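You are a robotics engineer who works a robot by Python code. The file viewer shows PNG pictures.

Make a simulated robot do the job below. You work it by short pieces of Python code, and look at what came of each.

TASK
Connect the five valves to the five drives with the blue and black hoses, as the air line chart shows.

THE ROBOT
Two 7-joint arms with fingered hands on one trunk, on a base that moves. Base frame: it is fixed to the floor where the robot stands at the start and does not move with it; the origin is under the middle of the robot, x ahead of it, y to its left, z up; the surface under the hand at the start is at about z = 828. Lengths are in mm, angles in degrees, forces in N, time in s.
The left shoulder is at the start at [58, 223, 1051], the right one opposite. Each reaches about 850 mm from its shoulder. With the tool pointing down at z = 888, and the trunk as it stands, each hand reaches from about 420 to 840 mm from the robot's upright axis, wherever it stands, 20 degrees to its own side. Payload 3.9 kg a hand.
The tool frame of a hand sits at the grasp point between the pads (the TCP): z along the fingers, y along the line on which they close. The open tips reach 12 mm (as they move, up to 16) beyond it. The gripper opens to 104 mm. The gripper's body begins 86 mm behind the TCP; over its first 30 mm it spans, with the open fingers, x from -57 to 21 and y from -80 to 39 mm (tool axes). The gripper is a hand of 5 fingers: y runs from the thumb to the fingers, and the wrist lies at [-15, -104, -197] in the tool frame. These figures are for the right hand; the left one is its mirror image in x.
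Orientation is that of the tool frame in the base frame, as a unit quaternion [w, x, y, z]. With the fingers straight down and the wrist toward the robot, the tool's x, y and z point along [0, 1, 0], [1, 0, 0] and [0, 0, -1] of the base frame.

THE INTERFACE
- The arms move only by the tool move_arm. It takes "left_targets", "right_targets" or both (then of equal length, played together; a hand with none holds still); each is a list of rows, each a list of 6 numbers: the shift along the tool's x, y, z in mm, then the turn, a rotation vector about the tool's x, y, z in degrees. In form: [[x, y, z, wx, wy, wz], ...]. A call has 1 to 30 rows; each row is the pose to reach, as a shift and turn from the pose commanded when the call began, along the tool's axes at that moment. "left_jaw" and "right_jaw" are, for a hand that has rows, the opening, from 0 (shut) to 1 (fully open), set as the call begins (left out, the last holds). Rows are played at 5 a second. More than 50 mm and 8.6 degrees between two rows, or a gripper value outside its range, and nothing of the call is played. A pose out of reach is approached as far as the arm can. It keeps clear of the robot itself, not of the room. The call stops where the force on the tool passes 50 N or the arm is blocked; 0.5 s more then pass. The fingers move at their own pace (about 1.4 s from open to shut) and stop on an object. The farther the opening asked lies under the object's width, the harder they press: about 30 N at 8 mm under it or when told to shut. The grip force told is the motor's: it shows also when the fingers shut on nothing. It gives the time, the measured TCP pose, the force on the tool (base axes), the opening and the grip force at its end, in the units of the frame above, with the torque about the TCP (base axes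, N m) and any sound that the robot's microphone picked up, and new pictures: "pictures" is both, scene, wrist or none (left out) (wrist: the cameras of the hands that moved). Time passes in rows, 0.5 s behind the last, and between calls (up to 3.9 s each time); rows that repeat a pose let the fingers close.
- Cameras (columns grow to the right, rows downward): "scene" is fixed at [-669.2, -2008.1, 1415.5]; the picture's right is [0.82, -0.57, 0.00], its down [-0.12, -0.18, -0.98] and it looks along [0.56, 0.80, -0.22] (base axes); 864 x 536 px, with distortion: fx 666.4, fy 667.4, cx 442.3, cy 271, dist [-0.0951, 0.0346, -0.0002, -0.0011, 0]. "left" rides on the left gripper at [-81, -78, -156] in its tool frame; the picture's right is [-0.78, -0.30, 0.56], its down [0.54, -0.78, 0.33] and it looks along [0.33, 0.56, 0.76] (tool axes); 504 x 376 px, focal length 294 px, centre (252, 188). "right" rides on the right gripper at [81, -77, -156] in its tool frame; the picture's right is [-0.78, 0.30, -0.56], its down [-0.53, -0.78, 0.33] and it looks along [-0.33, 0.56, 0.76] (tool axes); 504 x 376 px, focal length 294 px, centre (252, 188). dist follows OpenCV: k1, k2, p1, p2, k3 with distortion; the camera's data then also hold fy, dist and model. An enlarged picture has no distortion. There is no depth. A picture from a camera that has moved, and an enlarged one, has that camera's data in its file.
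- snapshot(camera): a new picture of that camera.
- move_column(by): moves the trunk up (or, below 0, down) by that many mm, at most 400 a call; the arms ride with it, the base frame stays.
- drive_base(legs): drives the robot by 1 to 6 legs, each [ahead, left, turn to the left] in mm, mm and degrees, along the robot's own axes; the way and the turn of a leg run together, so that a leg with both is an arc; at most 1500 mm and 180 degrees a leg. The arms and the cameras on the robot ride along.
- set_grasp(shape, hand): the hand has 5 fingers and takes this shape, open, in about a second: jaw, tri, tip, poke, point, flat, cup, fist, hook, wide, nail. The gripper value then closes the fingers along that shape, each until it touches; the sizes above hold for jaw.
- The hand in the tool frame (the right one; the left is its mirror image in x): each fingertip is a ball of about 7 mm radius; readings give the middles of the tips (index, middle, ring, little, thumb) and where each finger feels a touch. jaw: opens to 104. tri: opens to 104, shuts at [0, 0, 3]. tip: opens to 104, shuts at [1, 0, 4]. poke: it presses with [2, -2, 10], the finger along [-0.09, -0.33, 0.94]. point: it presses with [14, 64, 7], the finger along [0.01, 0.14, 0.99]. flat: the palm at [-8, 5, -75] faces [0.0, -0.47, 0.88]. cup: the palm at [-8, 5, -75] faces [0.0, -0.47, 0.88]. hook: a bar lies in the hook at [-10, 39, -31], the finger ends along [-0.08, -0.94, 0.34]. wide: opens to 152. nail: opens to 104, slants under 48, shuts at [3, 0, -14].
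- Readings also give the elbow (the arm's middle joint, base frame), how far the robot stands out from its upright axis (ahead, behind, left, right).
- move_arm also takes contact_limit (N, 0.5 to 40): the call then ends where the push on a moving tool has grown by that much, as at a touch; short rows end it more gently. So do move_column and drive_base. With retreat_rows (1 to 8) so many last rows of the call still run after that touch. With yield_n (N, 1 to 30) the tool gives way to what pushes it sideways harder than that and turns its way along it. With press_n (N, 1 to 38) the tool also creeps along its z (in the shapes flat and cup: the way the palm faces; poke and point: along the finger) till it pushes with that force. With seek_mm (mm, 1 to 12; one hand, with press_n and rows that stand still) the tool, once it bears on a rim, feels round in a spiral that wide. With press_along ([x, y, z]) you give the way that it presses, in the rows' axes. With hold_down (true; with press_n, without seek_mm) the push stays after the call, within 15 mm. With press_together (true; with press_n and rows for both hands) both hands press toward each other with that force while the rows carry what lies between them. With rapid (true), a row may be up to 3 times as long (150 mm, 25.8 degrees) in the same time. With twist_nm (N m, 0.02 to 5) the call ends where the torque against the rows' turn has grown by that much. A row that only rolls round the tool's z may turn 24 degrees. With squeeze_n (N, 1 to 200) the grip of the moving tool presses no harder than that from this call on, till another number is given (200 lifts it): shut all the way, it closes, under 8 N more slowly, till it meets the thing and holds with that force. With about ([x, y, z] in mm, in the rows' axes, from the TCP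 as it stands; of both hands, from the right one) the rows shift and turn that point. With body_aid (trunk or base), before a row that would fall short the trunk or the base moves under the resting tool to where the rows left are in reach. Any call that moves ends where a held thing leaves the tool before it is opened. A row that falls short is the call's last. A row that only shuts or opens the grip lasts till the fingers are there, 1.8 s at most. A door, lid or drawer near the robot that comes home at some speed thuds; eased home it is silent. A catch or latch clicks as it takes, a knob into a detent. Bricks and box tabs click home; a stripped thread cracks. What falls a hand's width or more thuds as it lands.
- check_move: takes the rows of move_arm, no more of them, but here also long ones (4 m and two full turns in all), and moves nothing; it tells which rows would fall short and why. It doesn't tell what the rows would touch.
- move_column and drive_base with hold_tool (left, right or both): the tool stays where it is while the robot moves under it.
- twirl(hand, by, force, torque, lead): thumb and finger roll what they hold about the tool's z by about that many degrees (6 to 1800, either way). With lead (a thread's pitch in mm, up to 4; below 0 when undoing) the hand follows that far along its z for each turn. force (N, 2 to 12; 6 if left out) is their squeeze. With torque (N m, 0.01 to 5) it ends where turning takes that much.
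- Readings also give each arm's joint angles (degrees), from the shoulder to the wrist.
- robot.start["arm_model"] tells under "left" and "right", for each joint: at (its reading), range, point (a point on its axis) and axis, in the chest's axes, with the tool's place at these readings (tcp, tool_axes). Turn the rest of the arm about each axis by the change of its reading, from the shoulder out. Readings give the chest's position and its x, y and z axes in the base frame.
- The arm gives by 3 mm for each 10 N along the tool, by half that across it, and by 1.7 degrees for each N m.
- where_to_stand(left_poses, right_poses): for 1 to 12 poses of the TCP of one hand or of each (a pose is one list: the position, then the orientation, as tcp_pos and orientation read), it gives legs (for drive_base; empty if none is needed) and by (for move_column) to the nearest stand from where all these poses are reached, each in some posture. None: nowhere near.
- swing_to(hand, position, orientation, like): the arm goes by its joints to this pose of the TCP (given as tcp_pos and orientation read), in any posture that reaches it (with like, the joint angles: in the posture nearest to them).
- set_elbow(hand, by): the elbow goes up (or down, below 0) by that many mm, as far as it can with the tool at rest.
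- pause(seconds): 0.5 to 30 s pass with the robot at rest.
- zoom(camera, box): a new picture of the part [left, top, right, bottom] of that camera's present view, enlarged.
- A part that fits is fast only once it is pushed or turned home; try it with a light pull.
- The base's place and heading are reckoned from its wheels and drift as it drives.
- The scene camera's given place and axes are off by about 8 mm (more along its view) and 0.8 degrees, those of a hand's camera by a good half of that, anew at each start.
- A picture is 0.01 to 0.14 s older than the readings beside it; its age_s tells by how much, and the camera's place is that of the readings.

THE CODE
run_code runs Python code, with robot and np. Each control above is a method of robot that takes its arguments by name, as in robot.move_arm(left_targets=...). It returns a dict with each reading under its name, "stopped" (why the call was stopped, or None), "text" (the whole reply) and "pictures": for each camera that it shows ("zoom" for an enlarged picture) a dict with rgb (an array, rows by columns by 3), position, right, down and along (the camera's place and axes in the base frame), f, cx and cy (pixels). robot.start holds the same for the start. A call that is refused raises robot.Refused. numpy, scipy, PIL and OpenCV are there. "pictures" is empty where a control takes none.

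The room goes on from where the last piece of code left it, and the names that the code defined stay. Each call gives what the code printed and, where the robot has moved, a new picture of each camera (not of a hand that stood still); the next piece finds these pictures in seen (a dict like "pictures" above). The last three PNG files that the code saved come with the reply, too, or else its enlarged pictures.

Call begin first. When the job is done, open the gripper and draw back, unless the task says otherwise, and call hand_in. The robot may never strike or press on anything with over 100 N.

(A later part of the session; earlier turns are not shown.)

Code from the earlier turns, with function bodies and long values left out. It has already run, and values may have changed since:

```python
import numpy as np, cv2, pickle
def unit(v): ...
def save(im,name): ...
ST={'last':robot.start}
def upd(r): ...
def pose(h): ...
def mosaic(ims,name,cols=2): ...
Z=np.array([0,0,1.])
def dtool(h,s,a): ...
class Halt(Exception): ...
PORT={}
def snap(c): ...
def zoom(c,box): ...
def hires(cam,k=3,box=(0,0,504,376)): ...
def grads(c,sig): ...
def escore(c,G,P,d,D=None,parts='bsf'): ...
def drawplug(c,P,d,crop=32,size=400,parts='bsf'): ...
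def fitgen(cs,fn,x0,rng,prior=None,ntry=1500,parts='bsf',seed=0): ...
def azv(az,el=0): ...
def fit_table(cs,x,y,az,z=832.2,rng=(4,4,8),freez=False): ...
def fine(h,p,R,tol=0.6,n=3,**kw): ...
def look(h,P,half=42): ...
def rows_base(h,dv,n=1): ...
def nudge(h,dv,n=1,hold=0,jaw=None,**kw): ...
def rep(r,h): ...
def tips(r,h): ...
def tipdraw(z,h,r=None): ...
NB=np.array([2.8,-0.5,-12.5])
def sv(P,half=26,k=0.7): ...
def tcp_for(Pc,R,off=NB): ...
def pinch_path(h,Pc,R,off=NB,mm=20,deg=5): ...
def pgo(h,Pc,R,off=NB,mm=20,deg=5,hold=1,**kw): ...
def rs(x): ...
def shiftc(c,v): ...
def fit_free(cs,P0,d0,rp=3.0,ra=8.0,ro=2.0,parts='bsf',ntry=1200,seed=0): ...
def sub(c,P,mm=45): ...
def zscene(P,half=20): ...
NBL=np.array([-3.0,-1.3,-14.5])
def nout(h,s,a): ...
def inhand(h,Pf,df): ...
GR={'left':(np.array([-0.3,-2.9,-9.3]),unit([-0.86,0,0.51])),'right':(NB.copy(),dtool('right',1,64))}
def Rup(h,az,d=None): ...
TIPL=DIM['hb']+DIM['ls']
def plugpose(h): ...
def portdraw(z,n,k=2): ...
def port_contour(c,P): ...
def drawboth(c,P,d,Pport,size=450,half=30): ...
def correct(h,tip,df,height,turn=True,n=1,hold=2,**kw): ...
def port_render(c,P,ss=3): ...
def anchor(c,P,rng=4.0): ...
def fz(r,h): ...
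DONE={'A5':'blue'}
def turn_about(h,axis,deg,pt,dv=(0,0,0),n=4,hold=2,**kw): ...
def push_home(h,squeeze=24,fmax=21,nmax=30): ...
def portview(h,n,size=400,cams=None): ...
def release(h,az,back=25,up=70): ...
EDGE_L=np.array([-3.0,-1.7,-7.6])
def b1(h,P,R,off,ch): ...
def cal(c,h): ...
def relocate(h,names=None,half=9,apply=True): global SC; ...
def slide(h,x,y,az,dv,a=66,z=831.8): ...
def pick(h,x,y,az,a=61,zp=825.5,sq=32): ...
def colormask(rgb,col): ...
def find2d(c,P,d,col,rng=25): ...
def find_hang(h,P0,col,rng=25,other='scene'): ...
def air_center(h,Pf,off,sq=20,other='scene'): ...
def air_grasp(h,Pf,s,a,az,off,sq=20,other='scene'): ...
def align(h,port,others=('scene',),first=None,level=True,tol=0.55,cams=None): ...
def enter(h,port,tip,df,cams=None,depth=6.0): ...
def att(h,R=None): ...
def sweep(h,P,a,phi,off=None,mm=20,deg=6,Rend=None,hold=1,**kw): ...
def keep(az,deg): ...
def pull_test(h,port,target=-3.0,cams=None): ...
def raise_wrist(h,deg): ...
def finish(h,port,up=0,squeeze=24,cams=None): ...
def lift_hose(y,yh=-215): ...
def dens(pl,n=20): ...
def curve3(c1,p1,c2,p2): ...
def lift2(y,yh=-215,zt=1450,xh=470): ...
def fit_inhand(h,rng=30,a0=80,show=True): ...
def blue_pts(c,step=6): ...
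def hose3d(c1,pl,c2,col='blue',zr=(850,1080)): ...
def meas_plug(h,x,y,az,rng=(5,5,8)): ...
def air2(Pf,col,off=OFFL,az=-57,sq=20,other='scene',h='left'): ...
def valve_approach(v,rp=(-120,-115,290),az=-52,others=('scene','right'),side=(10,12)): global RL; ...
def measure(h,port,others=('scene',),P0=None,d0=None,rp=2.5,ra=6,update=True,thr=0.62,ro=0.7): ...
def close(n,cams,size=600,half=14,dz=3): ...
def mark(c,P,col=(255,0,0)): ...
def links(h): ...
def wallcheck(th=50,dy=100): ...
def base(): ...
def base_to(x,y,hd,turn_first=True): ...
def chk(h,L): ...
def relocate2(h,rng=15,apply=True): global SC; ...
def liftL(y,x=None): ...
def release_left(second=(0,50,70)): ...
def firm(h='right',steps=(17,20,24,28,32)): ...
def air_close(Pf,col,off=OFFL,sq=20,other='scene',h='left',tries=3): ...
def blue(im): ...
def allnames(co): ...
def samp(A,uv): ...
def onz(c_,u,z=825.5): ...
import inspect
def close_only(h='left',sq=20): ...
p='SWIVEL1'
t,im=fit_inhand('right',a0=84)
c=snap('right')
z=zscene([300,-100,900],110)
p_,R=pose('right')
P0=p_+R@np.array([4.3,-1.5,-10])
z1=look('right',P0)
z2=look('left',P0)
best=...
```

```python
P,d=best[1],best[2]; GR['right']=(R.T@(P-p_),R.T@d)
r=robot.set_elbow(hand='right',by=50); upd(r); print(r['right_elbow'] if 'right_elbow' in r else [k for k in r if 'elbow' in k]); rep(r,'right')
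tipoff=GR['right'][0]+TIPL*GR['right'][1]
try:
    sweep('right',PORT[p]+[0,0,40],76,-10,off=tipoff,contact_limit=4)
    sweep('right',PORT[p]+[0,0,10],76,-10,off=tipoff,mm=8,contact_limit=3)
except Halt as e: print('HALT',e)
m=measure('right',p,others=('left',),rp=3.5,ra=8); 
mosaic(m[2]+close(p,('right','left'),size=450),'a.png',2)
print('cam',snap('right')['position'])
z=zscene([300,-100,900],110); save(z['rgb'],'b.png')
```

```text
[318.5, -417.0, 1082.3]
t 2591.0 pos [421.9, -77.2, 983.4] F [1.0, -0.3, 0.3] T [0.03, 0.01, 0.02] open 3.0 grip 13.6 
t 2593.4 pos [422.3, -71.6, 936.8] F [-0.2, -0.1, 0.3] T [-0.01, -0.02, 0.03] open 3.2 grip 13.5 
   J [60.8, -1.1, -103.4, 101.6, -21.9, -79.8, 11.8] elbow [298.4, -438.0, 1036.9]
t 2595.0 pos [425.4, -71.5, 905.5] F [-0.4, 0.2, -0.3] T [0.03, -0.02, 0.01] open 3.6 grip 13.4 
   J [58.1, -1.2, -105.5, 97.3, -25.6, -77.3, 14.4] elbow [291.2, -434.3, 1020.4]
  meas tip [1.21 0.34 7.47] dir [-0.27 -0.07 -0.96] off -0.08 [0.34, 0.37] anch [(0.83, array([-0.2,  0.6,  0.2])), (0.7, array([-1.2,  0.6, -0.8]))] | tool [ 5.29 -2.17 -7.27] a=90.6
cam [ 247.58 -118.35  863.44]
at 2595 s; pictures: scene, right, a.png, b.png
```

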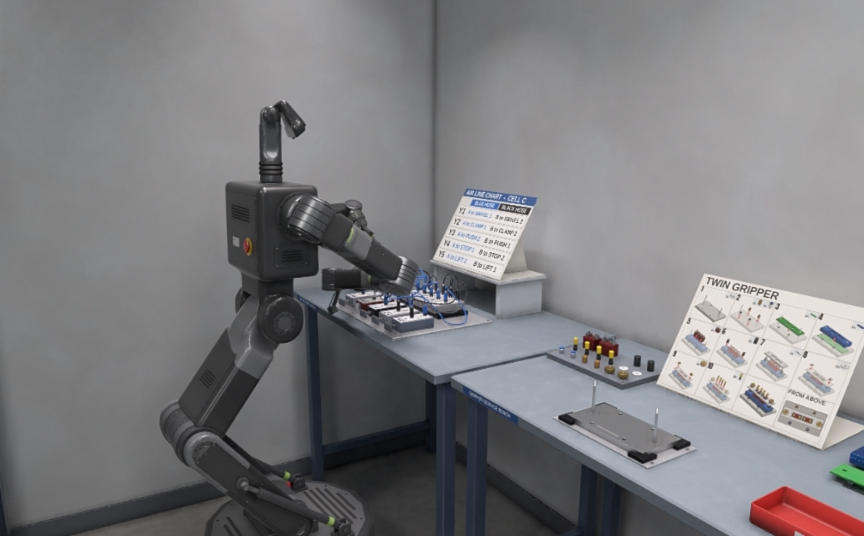

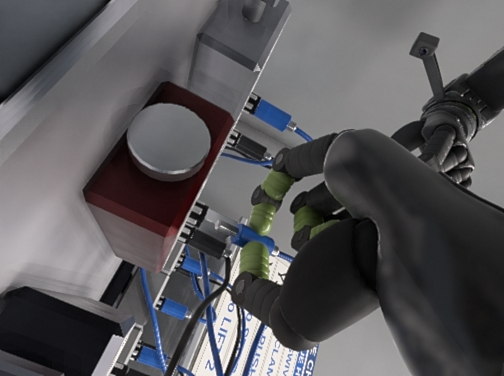

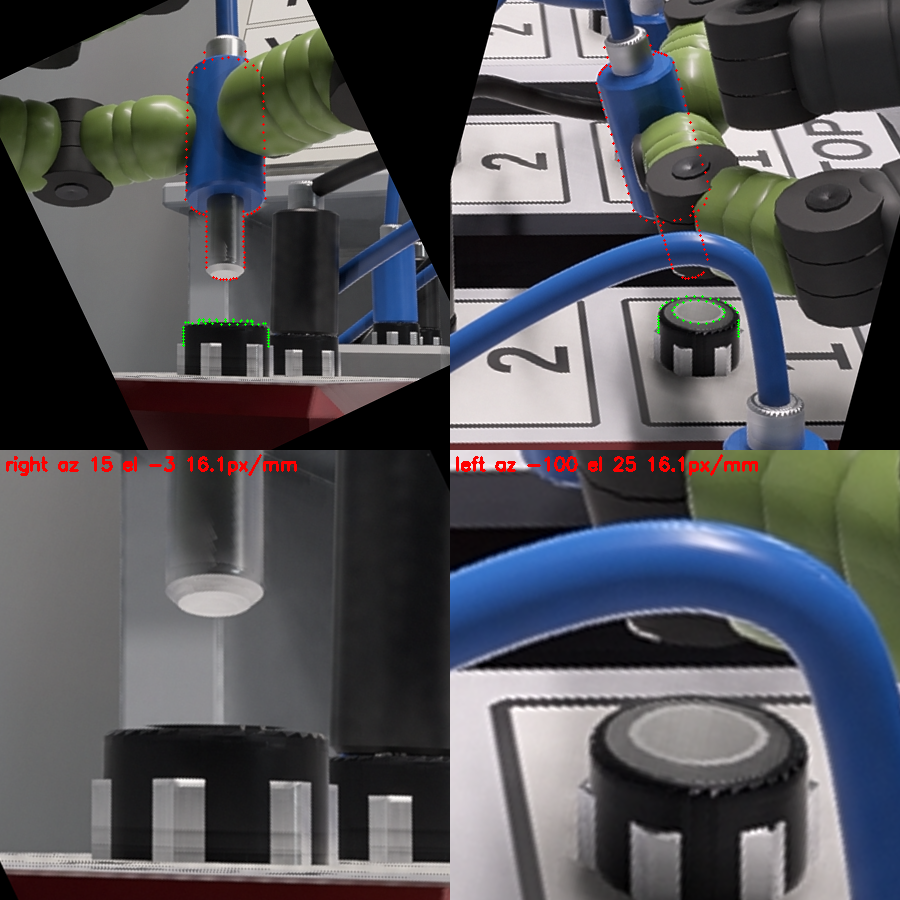

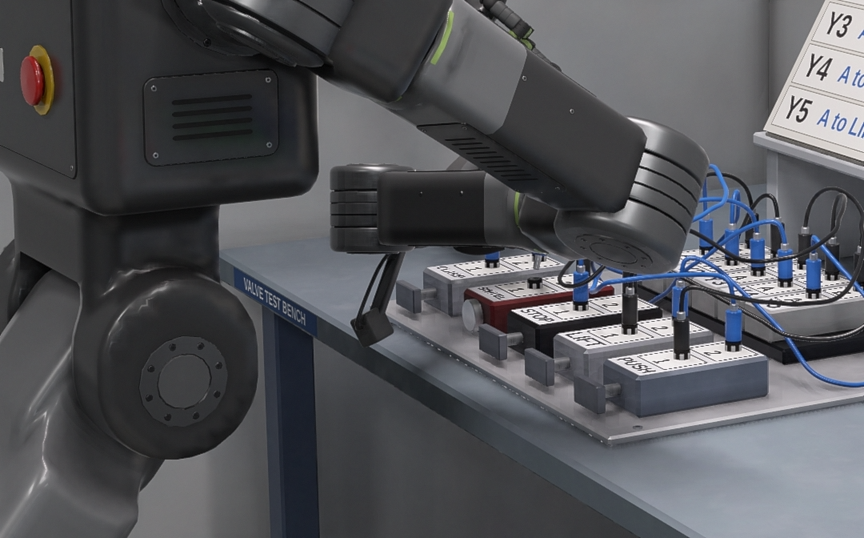

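```python
tip,df=m[0],m[1]
correct('right',tip,unit([df[0]*0.38,df[1]*0.38,-1]),1.5,turn=True,n=3,contact_limit=3)
print(att('right')); rep(ST['last'],'right')
m=measure('right',p,others=('left',),rp=2.5,ra=5); 
mosaic(m[2]+close(p,('right','left'),size=450),'a.png',2)
print('cam',snap('right')['position'])
z=zscene([270,-110,850],50); save(z['rgb'],'b.png')
```

```text
(np.float64(81.559498001429), np.float64(-9.87553568073929))
t 2596.2 pos [419.4, -73.6, 901.6] F [0.0, -0.06, -0.53] T [0.01, -0.02, -0.01] open 3.8 grip 13.9 
  meas tip [-3.    0.29  3.32] dir [-0.23 -0.06 -0.97] off 0.37 [0.37, 0.3] anch [(0.32, array([-0.2,  0.6,  0.2])), (0.65, array([-1.2,  0.6, -0.8]))] | tool [ 4.46 -0.54 -7.12] a=94.3
cam [ 248.32 -116.94  841.2 ]
at 2596 s; pictures: scene, right, a.png, b.png
```

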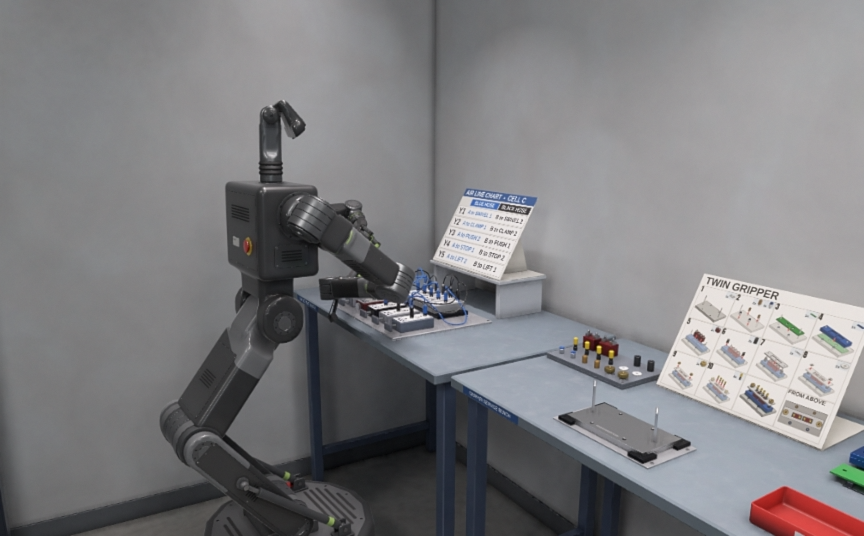

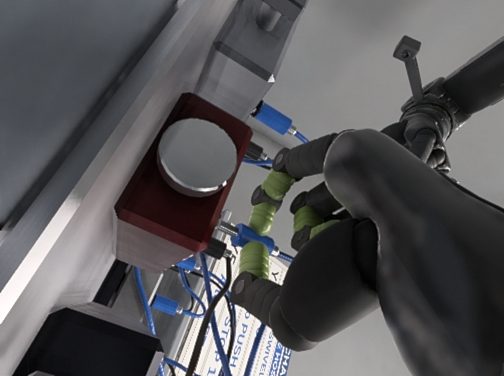

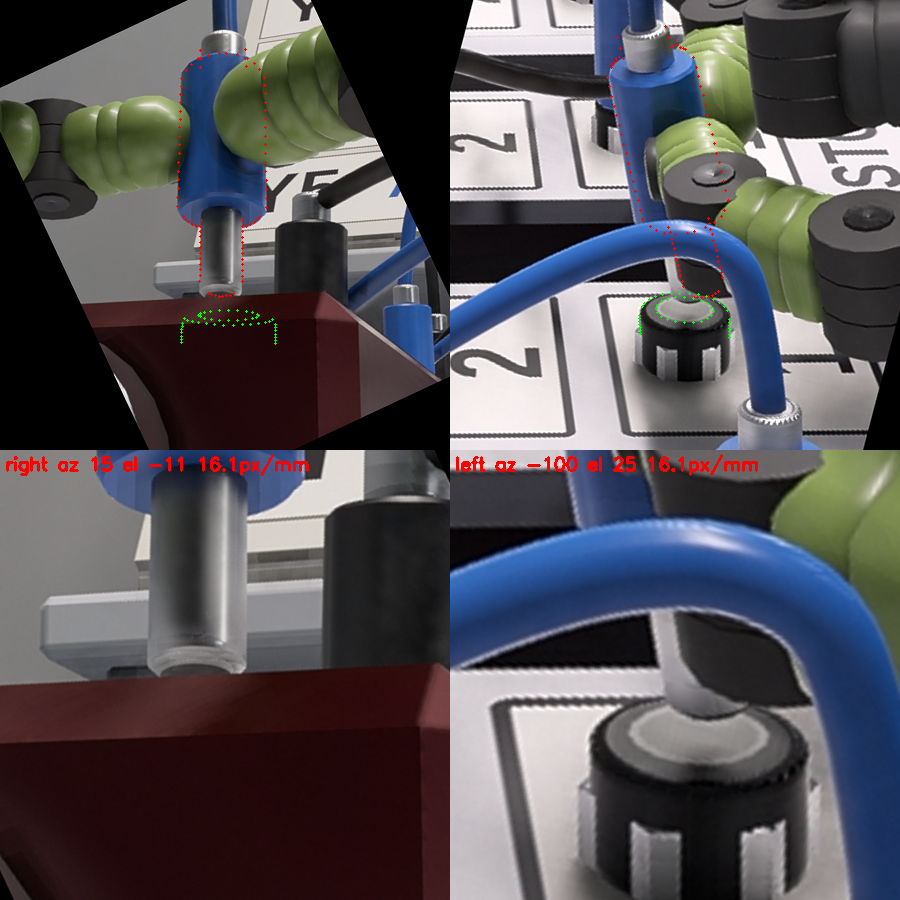

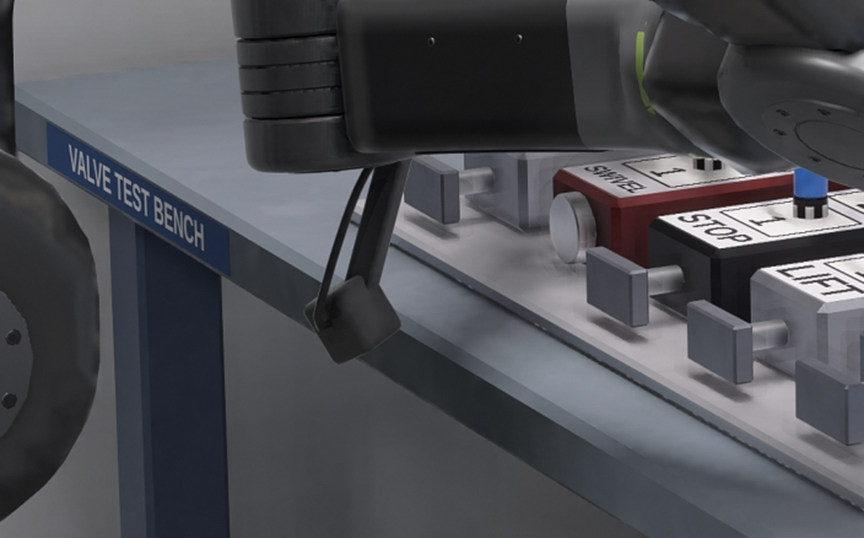

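```python
def F(r,h='right'):
    for k in (h+'_mean_force',h+'_force_mean',h+'_force'):
        if k in r: return np.array(r[k])
print([k for k in ST['last'] if 'force' in k])
r=nudge('right',[0.4,-1.1,-1.5],n=1,hold=2); rep(r,'right')
ims=close(p,('right','left'),size=450)
for i in range(4):
    r=nudge('right',[0,0,-1.3],n=1,hold=2); rep(r,'right')
    if F(r)[2]>2.0: break
tips(r,'right')
mosaic(ims+close(p,('right','left'),size=450),'a.png',2)
```

```text
['left_force', 'left_grip_force', 'right_force', 'right_grip_force', 'left_mean force', 'right_mean force']
t 2596.9 pos [420.3, -72.3, 899.9] F [-0.01, -0.05, -0.15] T [-0.03, -0.01, 0.03] open 3.8 grip 13.7 
t 2597.6 pos [420.0, -73.2, 900.5] F [-0.05, 0.37, -0.32] T [0.02, -0.02, -0.02] open 3.8 grip 13.4 
t 2598.3 pos [420.9, -73.1, 898.0] F [-0.18, -0.02, -0.32] T [-0.04, 0.0, 0.0] open 3.8 grip 13.3 
t 2599.4 pos [420.0, -75.0, 897.2] F [-0.25, -0.62, 0.71] T [-0.06, 0.01, 0.03] open 3.4 grip 16.6 
t 2600.3 pos [419.0, -74.6, 895.8] F [-1.29, -1.5, 2.14] T [-0.03, 0.05, 0.02] open 0.8 grip 30.2 
   tips [3.9, 7.4, -13.7] [5.0, -12.2, -14.1] touch [[0.9, 2.6, -7.3], None, None, None, [2.8, -8.4, -7.4]]
at 2600 s; pictures: scene, right, a.png
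```

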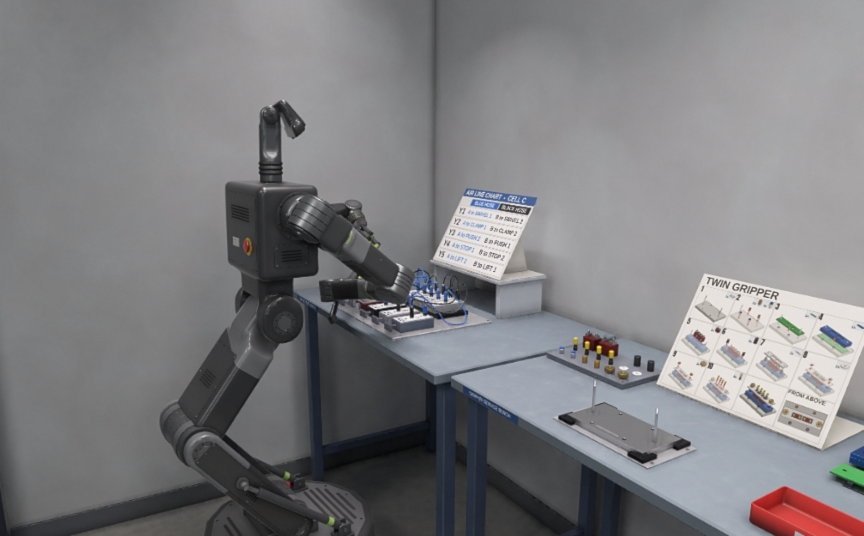

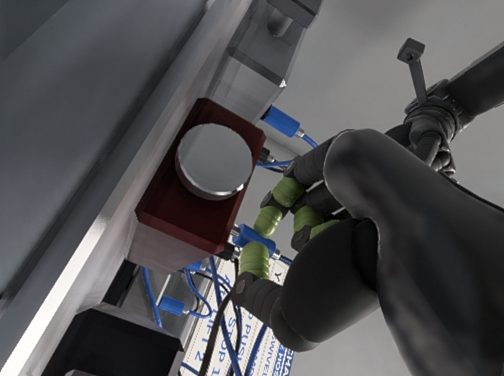

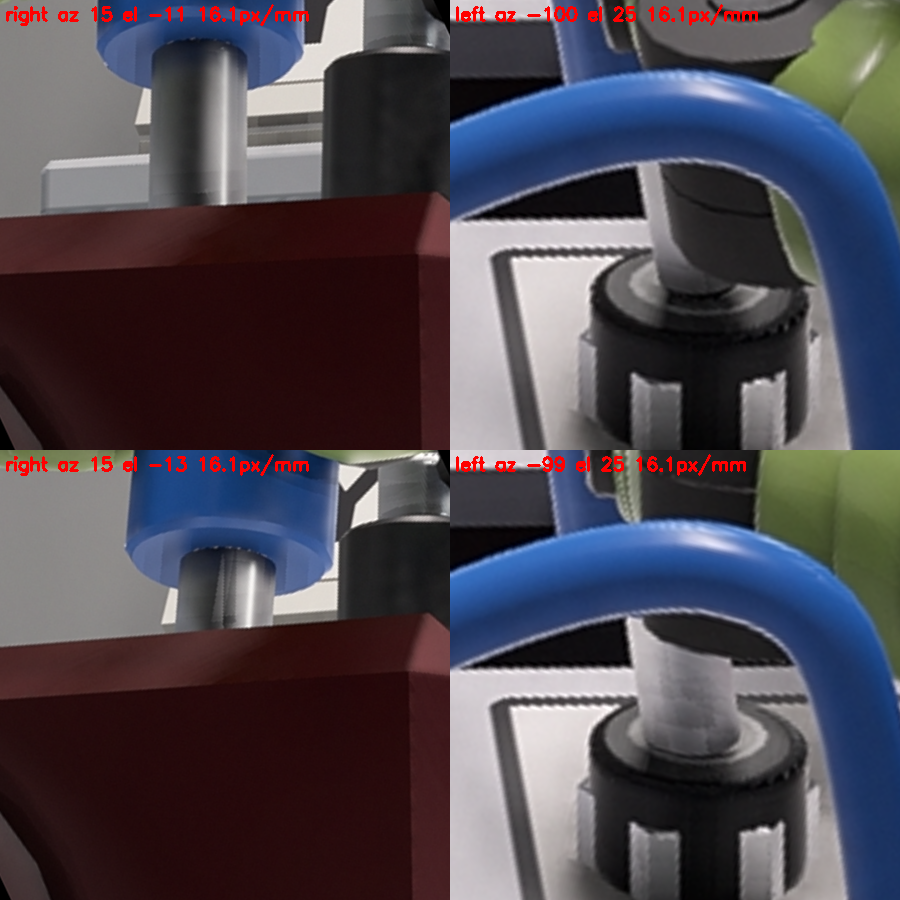

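```python
print(ST['last']['text'][:1500])
mosaic(close(p,('right','left'),size=700,half=30,dz=18),'a.png',2)
```

```text
time: 2600.3
left_tcp_pos: [492.2, 57.9, 1006.5]
left_orientation: [0.229, 0.769, -0.428, 0.416]
left_force: [-1.0, 0.2, 0.0]
left_mean force: [0.15, -0.23, 0.29]
left_ft_torque: [-0.01, 0.02, 0.04]
left_opening: 31.4
left_grip_force: 0.1
left_shape: nail
left_fingertips: [[-1.3, 23.3, -14.2], [8.2, -4.2, -46.5], [25.1, -7.7, -55.4], [36.4, -8.0, -61.9], [-1.7, -23.0, -15.2]]
left_joint angles: [63.8, 55.4, -57.2, 64.6, 136.1, -96.4, -159.6]
left_elbow: [191.8, 247.1, 1123.8]
right_tcp_pos: [419.0, -74.6, 895.8]
right_orientation: [0.651, 0.079, 0.754, -0.039]
right_force: [-1.5, -1.5, 1.8]
right_mean force: [-1.29, -1.5, 2.14]
right_ft_torque: [-0.03, 0.05, 0.02]
right_opening: 0.8
right_grip_force: 30.2
right_shape: nail
right_fingertips: [[3.9, 7.4, -13.7], [-9.2, -1.5, -59.1], [-25.9, -3.8, -65.4], [-37.1, -4.9, -72.3], [5.0, -12.2, -14.1]]
right_touch: [[0.9, 2.6, -7.3], -, -, -, [2.8, -8.4, -7.4]]
right_joint angles: [53.7, -0.8, -107.2, 94.4, -36.2, -76.9, 16.6]
right_elbow: [274.4, -438.1, 1004.2]
right joints allow a turn about the tool's z of: [60.0, -90.0]
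trunk travel left (down, up): [-321.0, 70.0]
robot x, y, heading: [-2.1, -240.6, 0.6]
stands out: [547.0, 354.0, 558.0, 279.0]
chest position: [-24.5, -238.0, 1207.0]
chest axes: [[0.9997, 0.0107, -0.02], [-0.0107, 0.9999, -0.002], [0.02, 0.0023, 0.9998]]
stops so far: 1
at 2600 s; pictures: a.png
```

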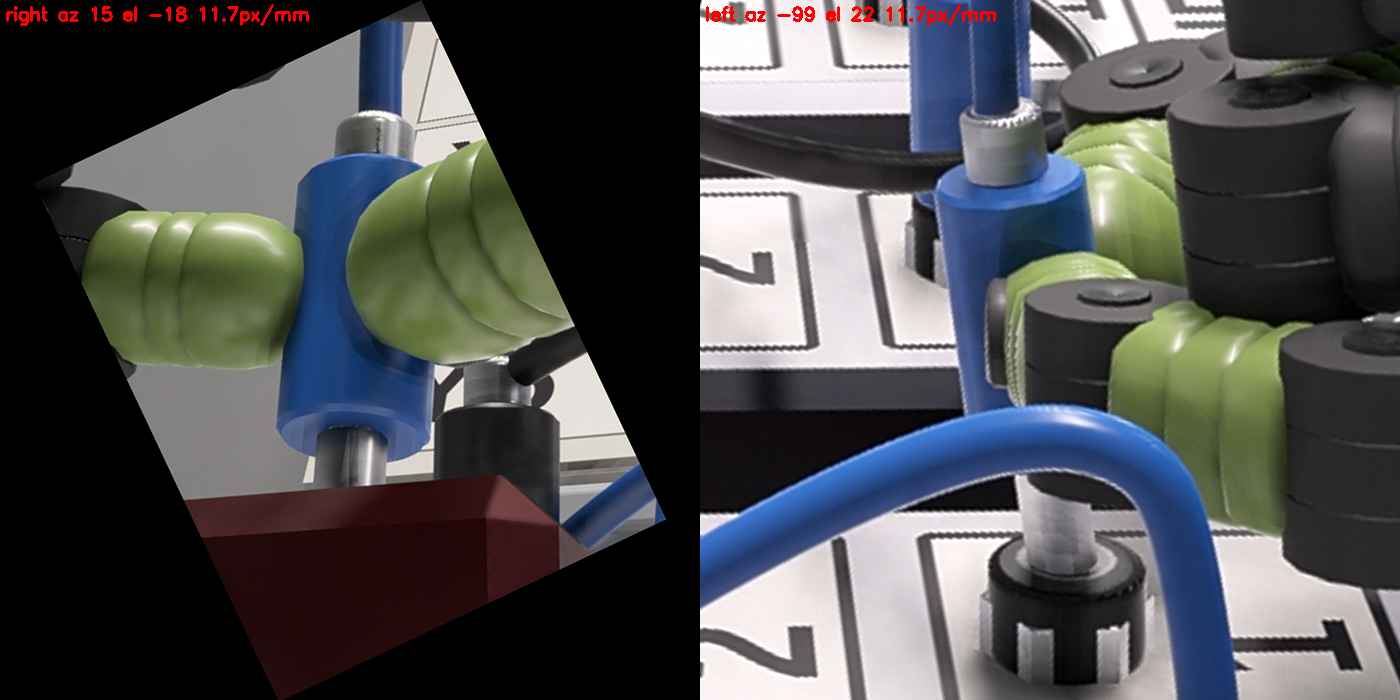

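```python
for dv in ([-1.3,0.4,-0.3],[-1.3,0.4,-0.5],[-1.0,0.3,-0.5]):
    r=nudge('right',dv,n=1,hold=2); rep(r,'right')
    if np.linalg.norm(r['right_mean force'])>7: break
tips(r,'right')
mosaic(close(p,('right','left'),size=700,half=30,dz=18),'a.png',2)
print('cam',snap('right')['position'])
```

```text
t 2601.0 pos [419.0, -74.3, 895.3] F [-0.87, -3.12, 2.86] T [-0.09, 0.09, 0.05] open 0.6 grip 29.7 
t 2601.7 pos [419.8, -74.6, 894.9] F [-0.17, -2.74, 3.55] T [-0.06, 0.03, 0.01] open 0.6 grip 30.0 
t 2602.4 pos [418.2, -74.5, 894.8] F [0.96, -2.82, 3.6] T [-0.09, 0.01, 0.03] open 0.5 grip 29.9 
   tips [3.9, 7.4, -13.7] [5.0, -12.2, -14.1] touch [[0.6, 4.1, -8.8], None, None, None, [4.2, -7.9, -8.1]]
cam [ 246.82 -118.75  834.09]
at 2602 s; pictures: scene, a.png
```

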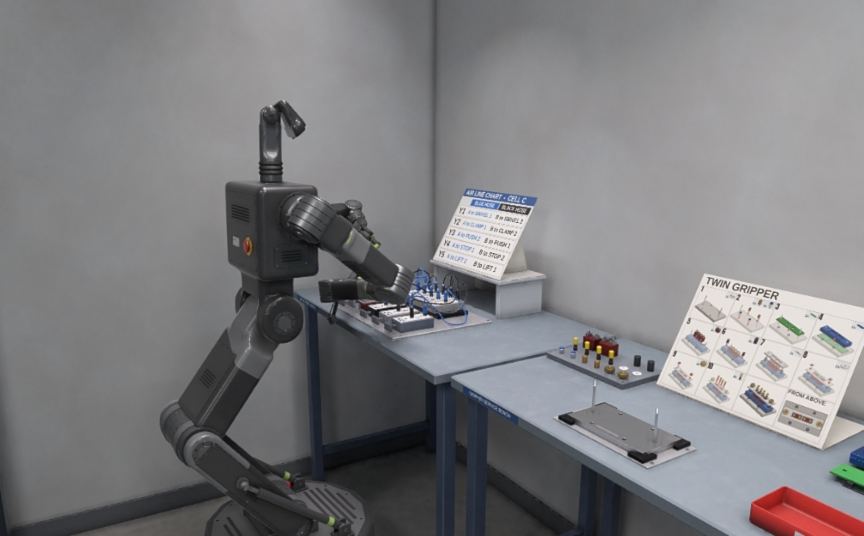

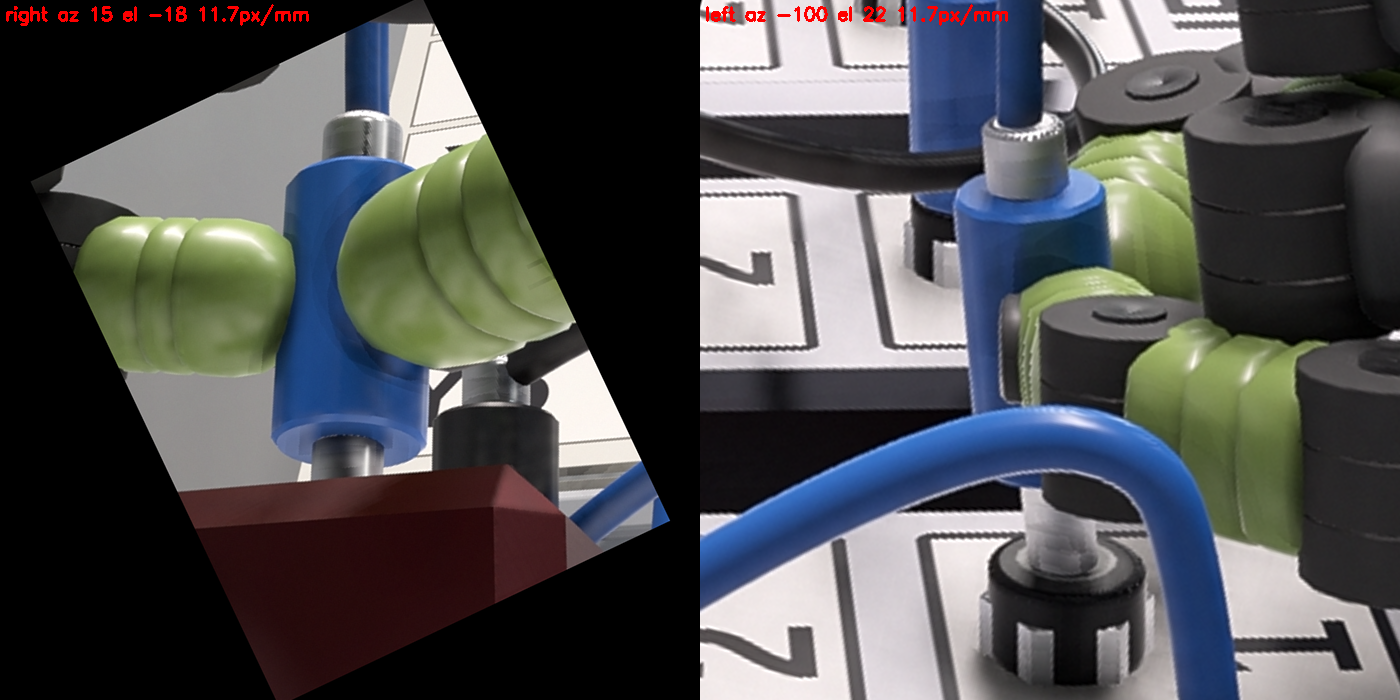

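```python
for dv in ([-1.2,0.1,-0.4],[-1.0,0.1,-0.8],[0,0,-1.2]):
    r=nudge('right',dv,n=1,hold=2); rep(r,'right')
    if np.linalg.norm(r['right_mean force'])>8: break
tips(r,'right')
mosaic(close(p,('right','left'),size=700,half=30,dz=18),'a.png',2)
print('cam',snap('right')['position'])
z=zscene([255,-118,830],25); save(z['rgb'],'b.png')
```

```text
t 2603.1 pos [416.8, -73.5, 894.1] F [1.52, -2.66, 3.49] T [-0.07, -0.01, 0.04] open 0.5 grip 29.6 
t 2603.8 pos [415.5, -72.8, 893.9] F [0.31, -2.56, 2.93] T [-0.07, 0.02, 0.06] open 0.0 grip 29.7 
t 2604.5 pos [415.2, -72.8, 892.6] F [0.16, -2.64, 4.82] T [-0.09, 0.0, 0.03] open 0.0 grip 30.0 
   tips [3.9, 7.4, -13.7] [2.6, -11.9, -13.5] touch [[1.9, 3.0, -9.7], None, None, None, [4.6, -8.1, -7.5]]
cam [ 243.52 -117.55  831.5 ]
at 2605 s; pictures: scene, a.png, b.png
```

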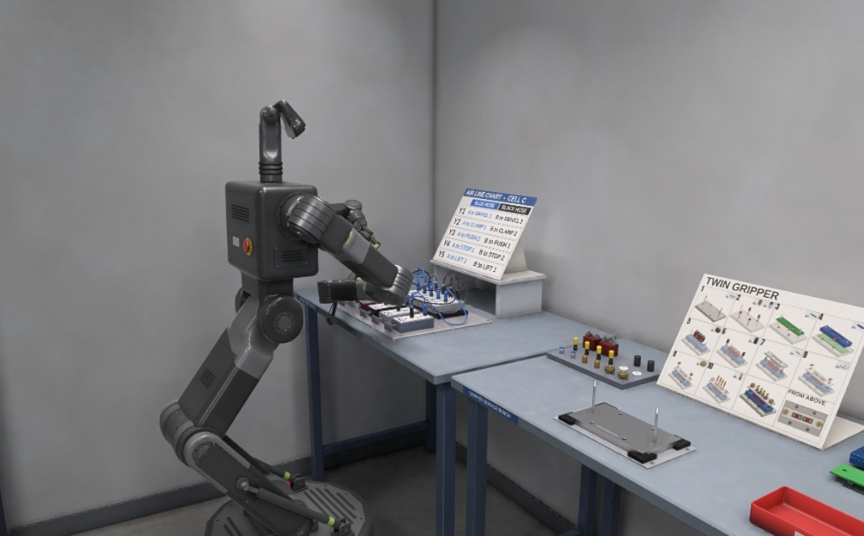

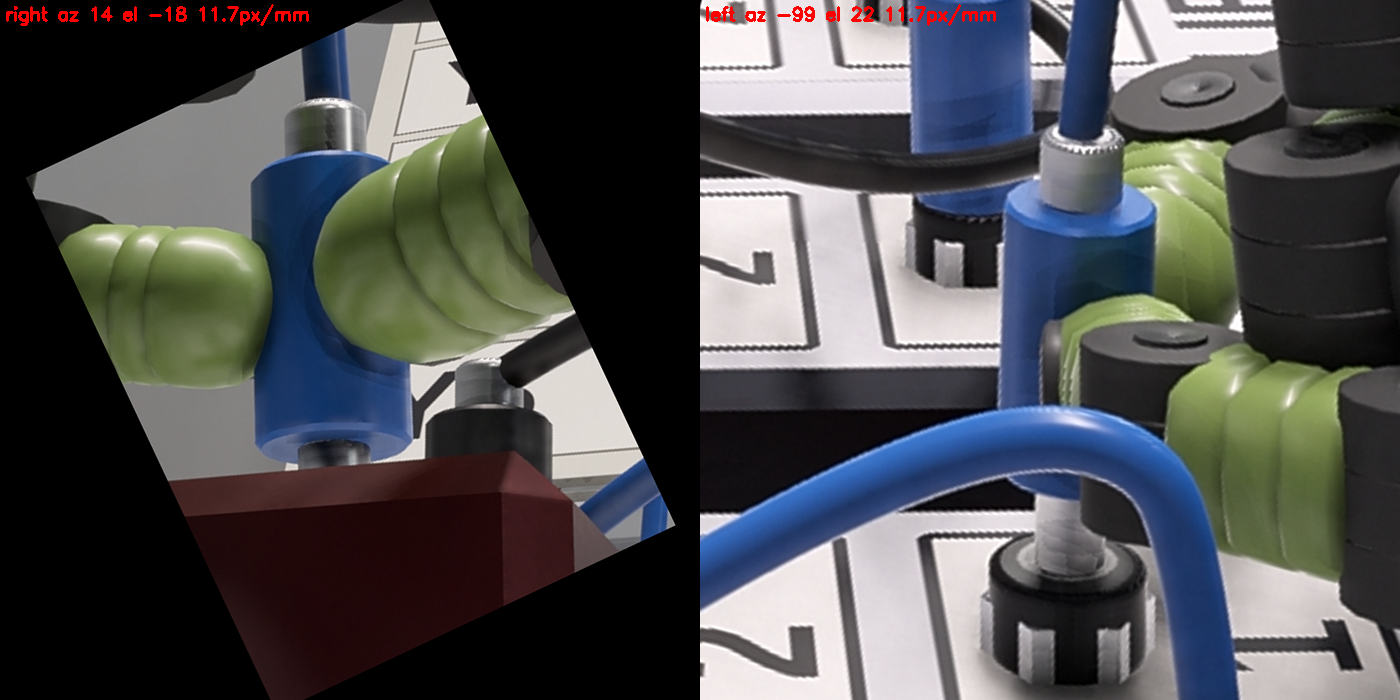

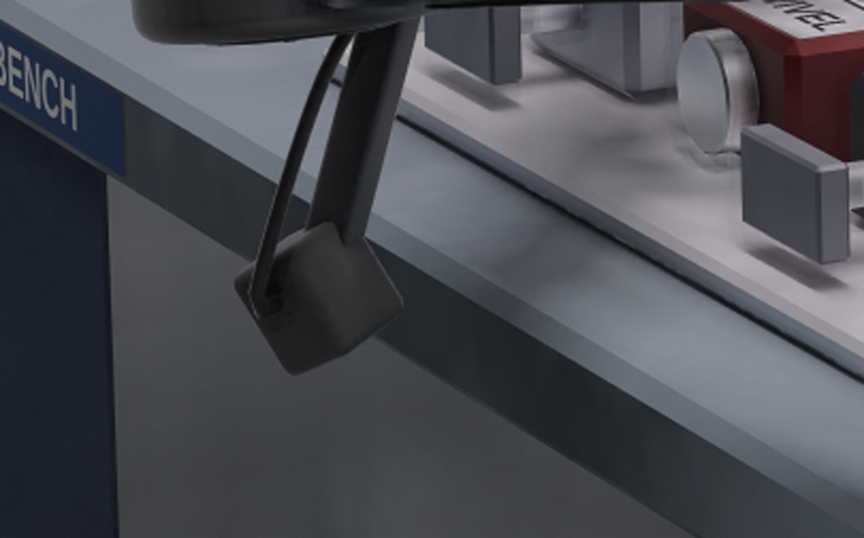

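```python
for dv in ([0.4,-0.9,-1.0],[0,-0.3,-1.3]):
    r=nudge('right',dv,n=1,hold=2); rep(r,'right')
p_,R=pose('right'); Pc=PORT[p]+np.array([-0.2,0.6,TIPL-6.0]); GR['right']=(R.T@(Pc-p_),R.T@(-Z)); print(GR['right'])
mosaic(close(p,('right','left'),size=700,half=30,dz=18),'a.png',2)
```

```text
t 2605.2 pos [415.4, -72.3, 891.2] F [-0.35, -2.2, 3.34] T [-0.07, 0.04, 0.0] open 0.0 grip 29.9 
t 2605.9 pos [415.7, -73.7, 890.7] F [-0.44, -1.02, 4.62] T [-0.01, 0.02, 0.04] open 0.0 grip 29.8 
(array([ 2.19, -1.84, -6.29]), array([ 0.99, -0.05,  0.15]))
at 2606 s; pictures: scene, a.png
```

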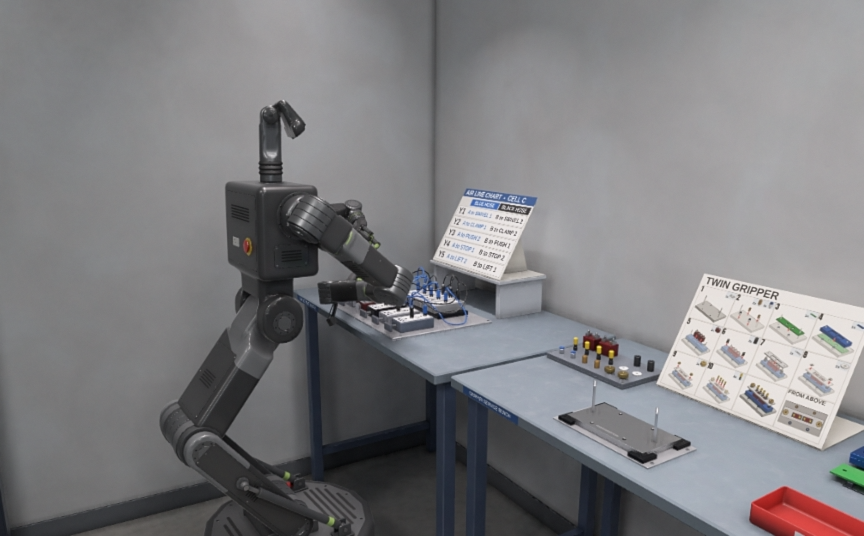

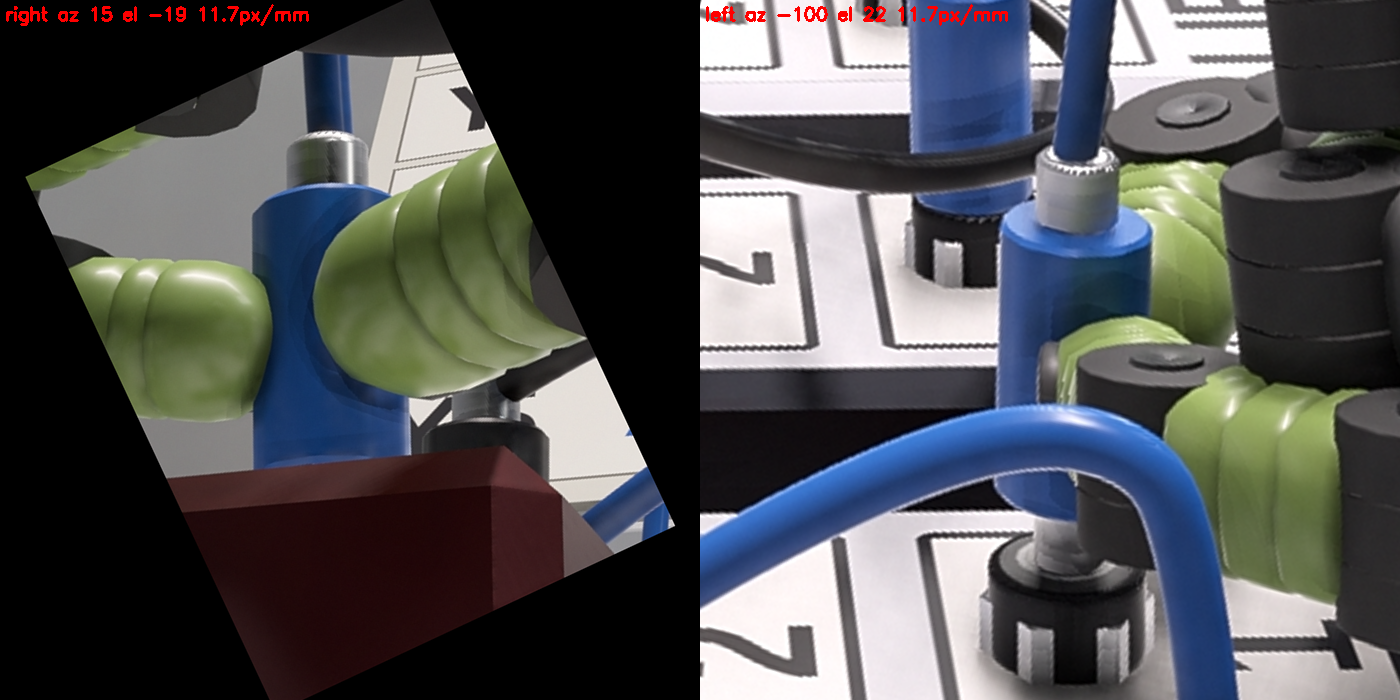

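```python
try:
    x=finish('right',p,up=4,squeeze=28,cams=('right','left')); print(x if not isinstance(x,(list,dict)) else type(x))
except Halt as e: print('HALT',e)
print(att('right'),'cam',snap('right')['position'],DONE.get(p))
mosaic(close(p,('right','left'),size=700,half=30,dz=12),'a.png',2)
```

```text
t 2607.2 pos [416.2, -74.0, 887.9] F [-0.02, -0.8, 3.39] T [-0.03, 0.06, 0.0] open 3.0 grip 8.5 
t 2608.4 pos [415.2, -74.2, 887.0] F [0.17, -0.05, 4.81] T [0.01, 0.06, 0.02] open 4.6 grip 8.0 
   tips [3.3, 9.7, -12.9] [2.3, -11.7, -16.0] touch [[2.9, 3.5, -11.0], None, None, None, [2.9, -6.5, -8.6]]
  push 887.1/-0.8,-1.8,7.2/1.7 | 886.4/-0.4,-1.6,9.2/1.6 | 885.1/0.1,0.7,11.6/1.5 | 884.7/0.1,0.6,12.8/1.4 | 884.0/1.1,-0.4,14.5/1.6 | 880.7/-0.0,0.1,10.8/1.6 | heard: snap | 880.5/-0.2,0.0,14.6/1.6
   tips [2.5, 8.4, -11.6] [-0.3, -11.1, -15.6] touch [[1.0, 4.9, -8.8], None, None, None, [0.7, -6.2, -7.3]]
snap True
  pull ['5.9@1.4', '-0.1@1.1', '-3.1@2.6']
pull held True
True
(np.float64(77.64927572614187), np.float64(-10.062736785636162)) cam [ 241.3  -117.64  833.36] None
at 2618 s; pictures: scene, right, a.png
```

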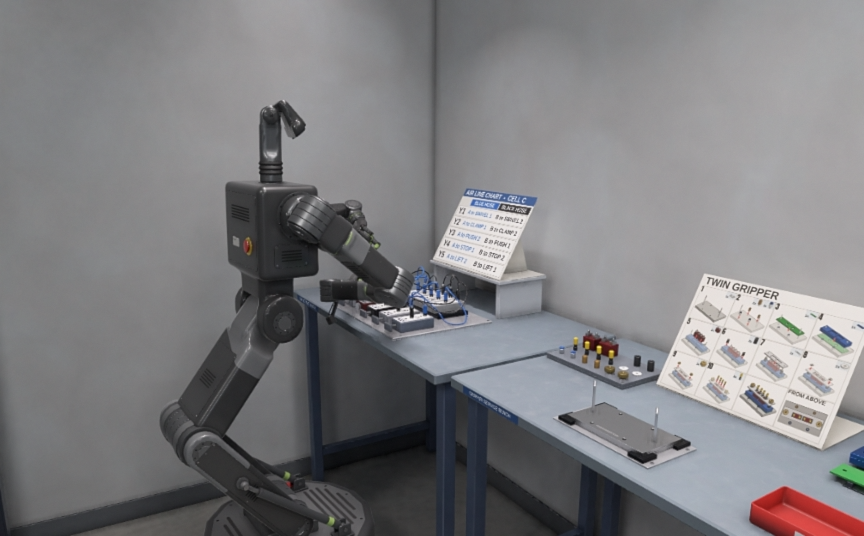

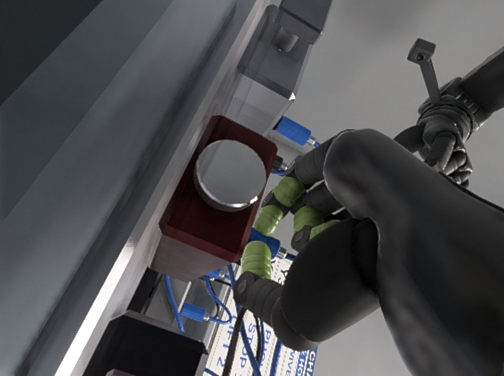

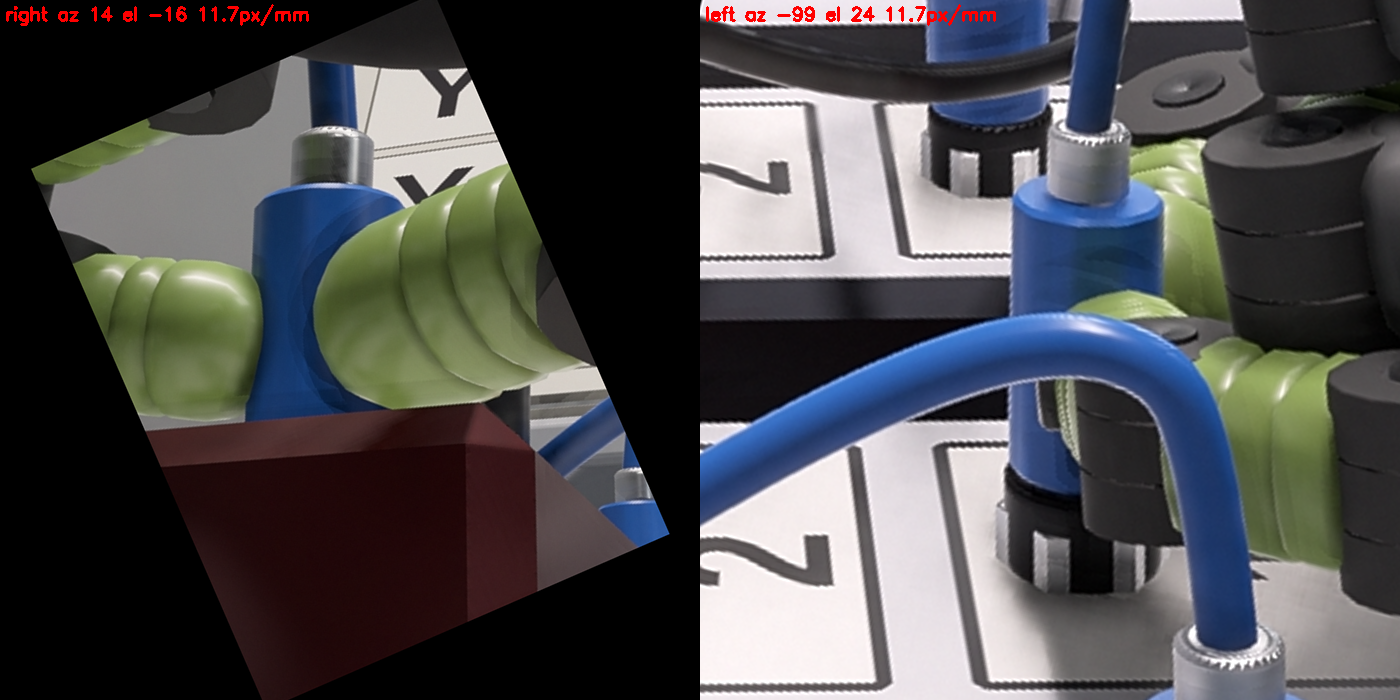

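```python
DONE[p]='blue'
try:
    release('right',-10)
    r=robot.set_elbow(hand='right',by=40); upd(r)
    sweep('right',[395,-110,1060],55,5,off=NB,contact_limit=4)
except Halt as e: print('HALT',e)
z=hires('left',[150,0,504,376]) if False else None
zz=zscene([480,-160,900],90); save(zz['rgb'],'a.png')
```

```text
t 2621.3 pos [391.1, -70.6, 892.7] F [-0.4, -0.1, 0.4] T [0.02, 0.03, 0.01] open 22.0 grip 0.0 
None
t 2622.8 pos [372.1, -68.5, 962.7] F [-0.6, -0.2, 0.1] T [0.01, 0.01, -0.04] open 22.0 grip 0.0 
None
t 2628.3 pos [405.3, -107.1, 1056.5] F [0.5, -0.2, -0.3] T [0.05, -0.02, -0.01] open 22.0 grip 0.1 
   J [69.4, 12.2, -76.3, 122.1, 23.4, -72.3, -9.2] elbow [320.3, -510.2, 1091.4]
at 2628 s; pictures: scene, right, a.png
```

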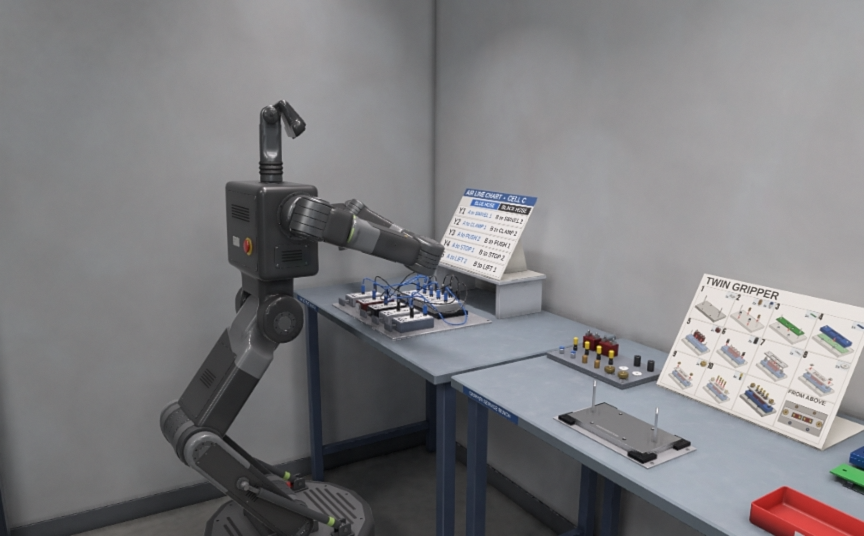

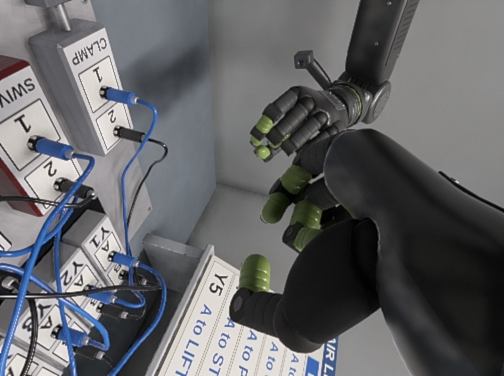

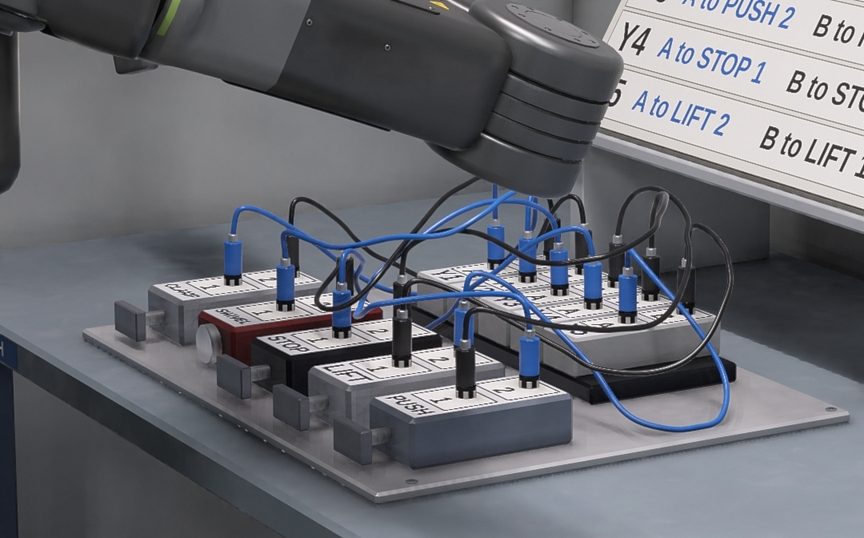

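```python
try:
    sweep('right',[440,-230,1110],25,10,off=NB)
    sweep('right',[450,-400,1120],10,0,off=NB)
    sweep('left',[520,40,1075],15,10,off=NBL)
    sweep('left',[510,10,1085],5,40,off=NBL)
    sweep('left',[455,-85,1110],-20,118,off=EDGE_L)
except Halt as e: print('HALT',e)
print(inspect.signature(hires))
zz=zscene([490,-170,900],80); save(zz['rgb'],'a.png')
```

```text
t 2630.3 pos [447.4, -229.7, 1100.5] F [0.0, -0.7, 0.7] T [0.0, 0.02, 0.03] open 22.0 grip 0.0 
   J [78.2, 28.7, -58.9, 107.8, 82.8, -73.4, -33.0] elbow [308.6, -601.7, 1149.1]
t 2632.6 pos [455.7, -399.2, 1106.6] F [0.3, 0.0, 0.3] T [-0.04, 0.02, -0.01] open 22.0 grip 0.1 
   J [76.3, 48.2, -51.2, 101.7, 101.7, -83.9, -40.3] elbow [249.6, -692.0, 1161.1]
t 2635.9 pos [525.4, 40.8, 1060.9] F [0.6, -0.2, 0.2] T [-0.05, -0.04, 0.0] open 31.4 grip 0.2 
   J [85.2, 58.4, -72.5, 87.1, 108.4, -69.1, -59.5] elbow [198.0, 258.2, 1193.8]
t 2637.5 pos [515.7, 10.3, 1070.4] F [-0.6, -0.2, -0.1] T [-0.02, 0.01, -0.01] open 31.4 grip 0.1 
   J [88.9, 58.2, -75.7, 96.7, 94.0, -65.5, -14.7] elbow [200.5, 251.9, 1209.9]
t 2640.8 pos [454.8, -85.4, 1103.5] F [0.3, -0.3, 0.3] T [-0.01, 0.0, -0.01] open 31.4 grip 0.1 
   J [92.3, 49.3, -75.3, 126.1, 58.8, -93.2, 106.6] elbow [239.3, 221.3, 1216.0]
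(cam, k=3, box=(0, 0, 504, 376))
at 2641 s; pictures: scene, right, left, a.png
```

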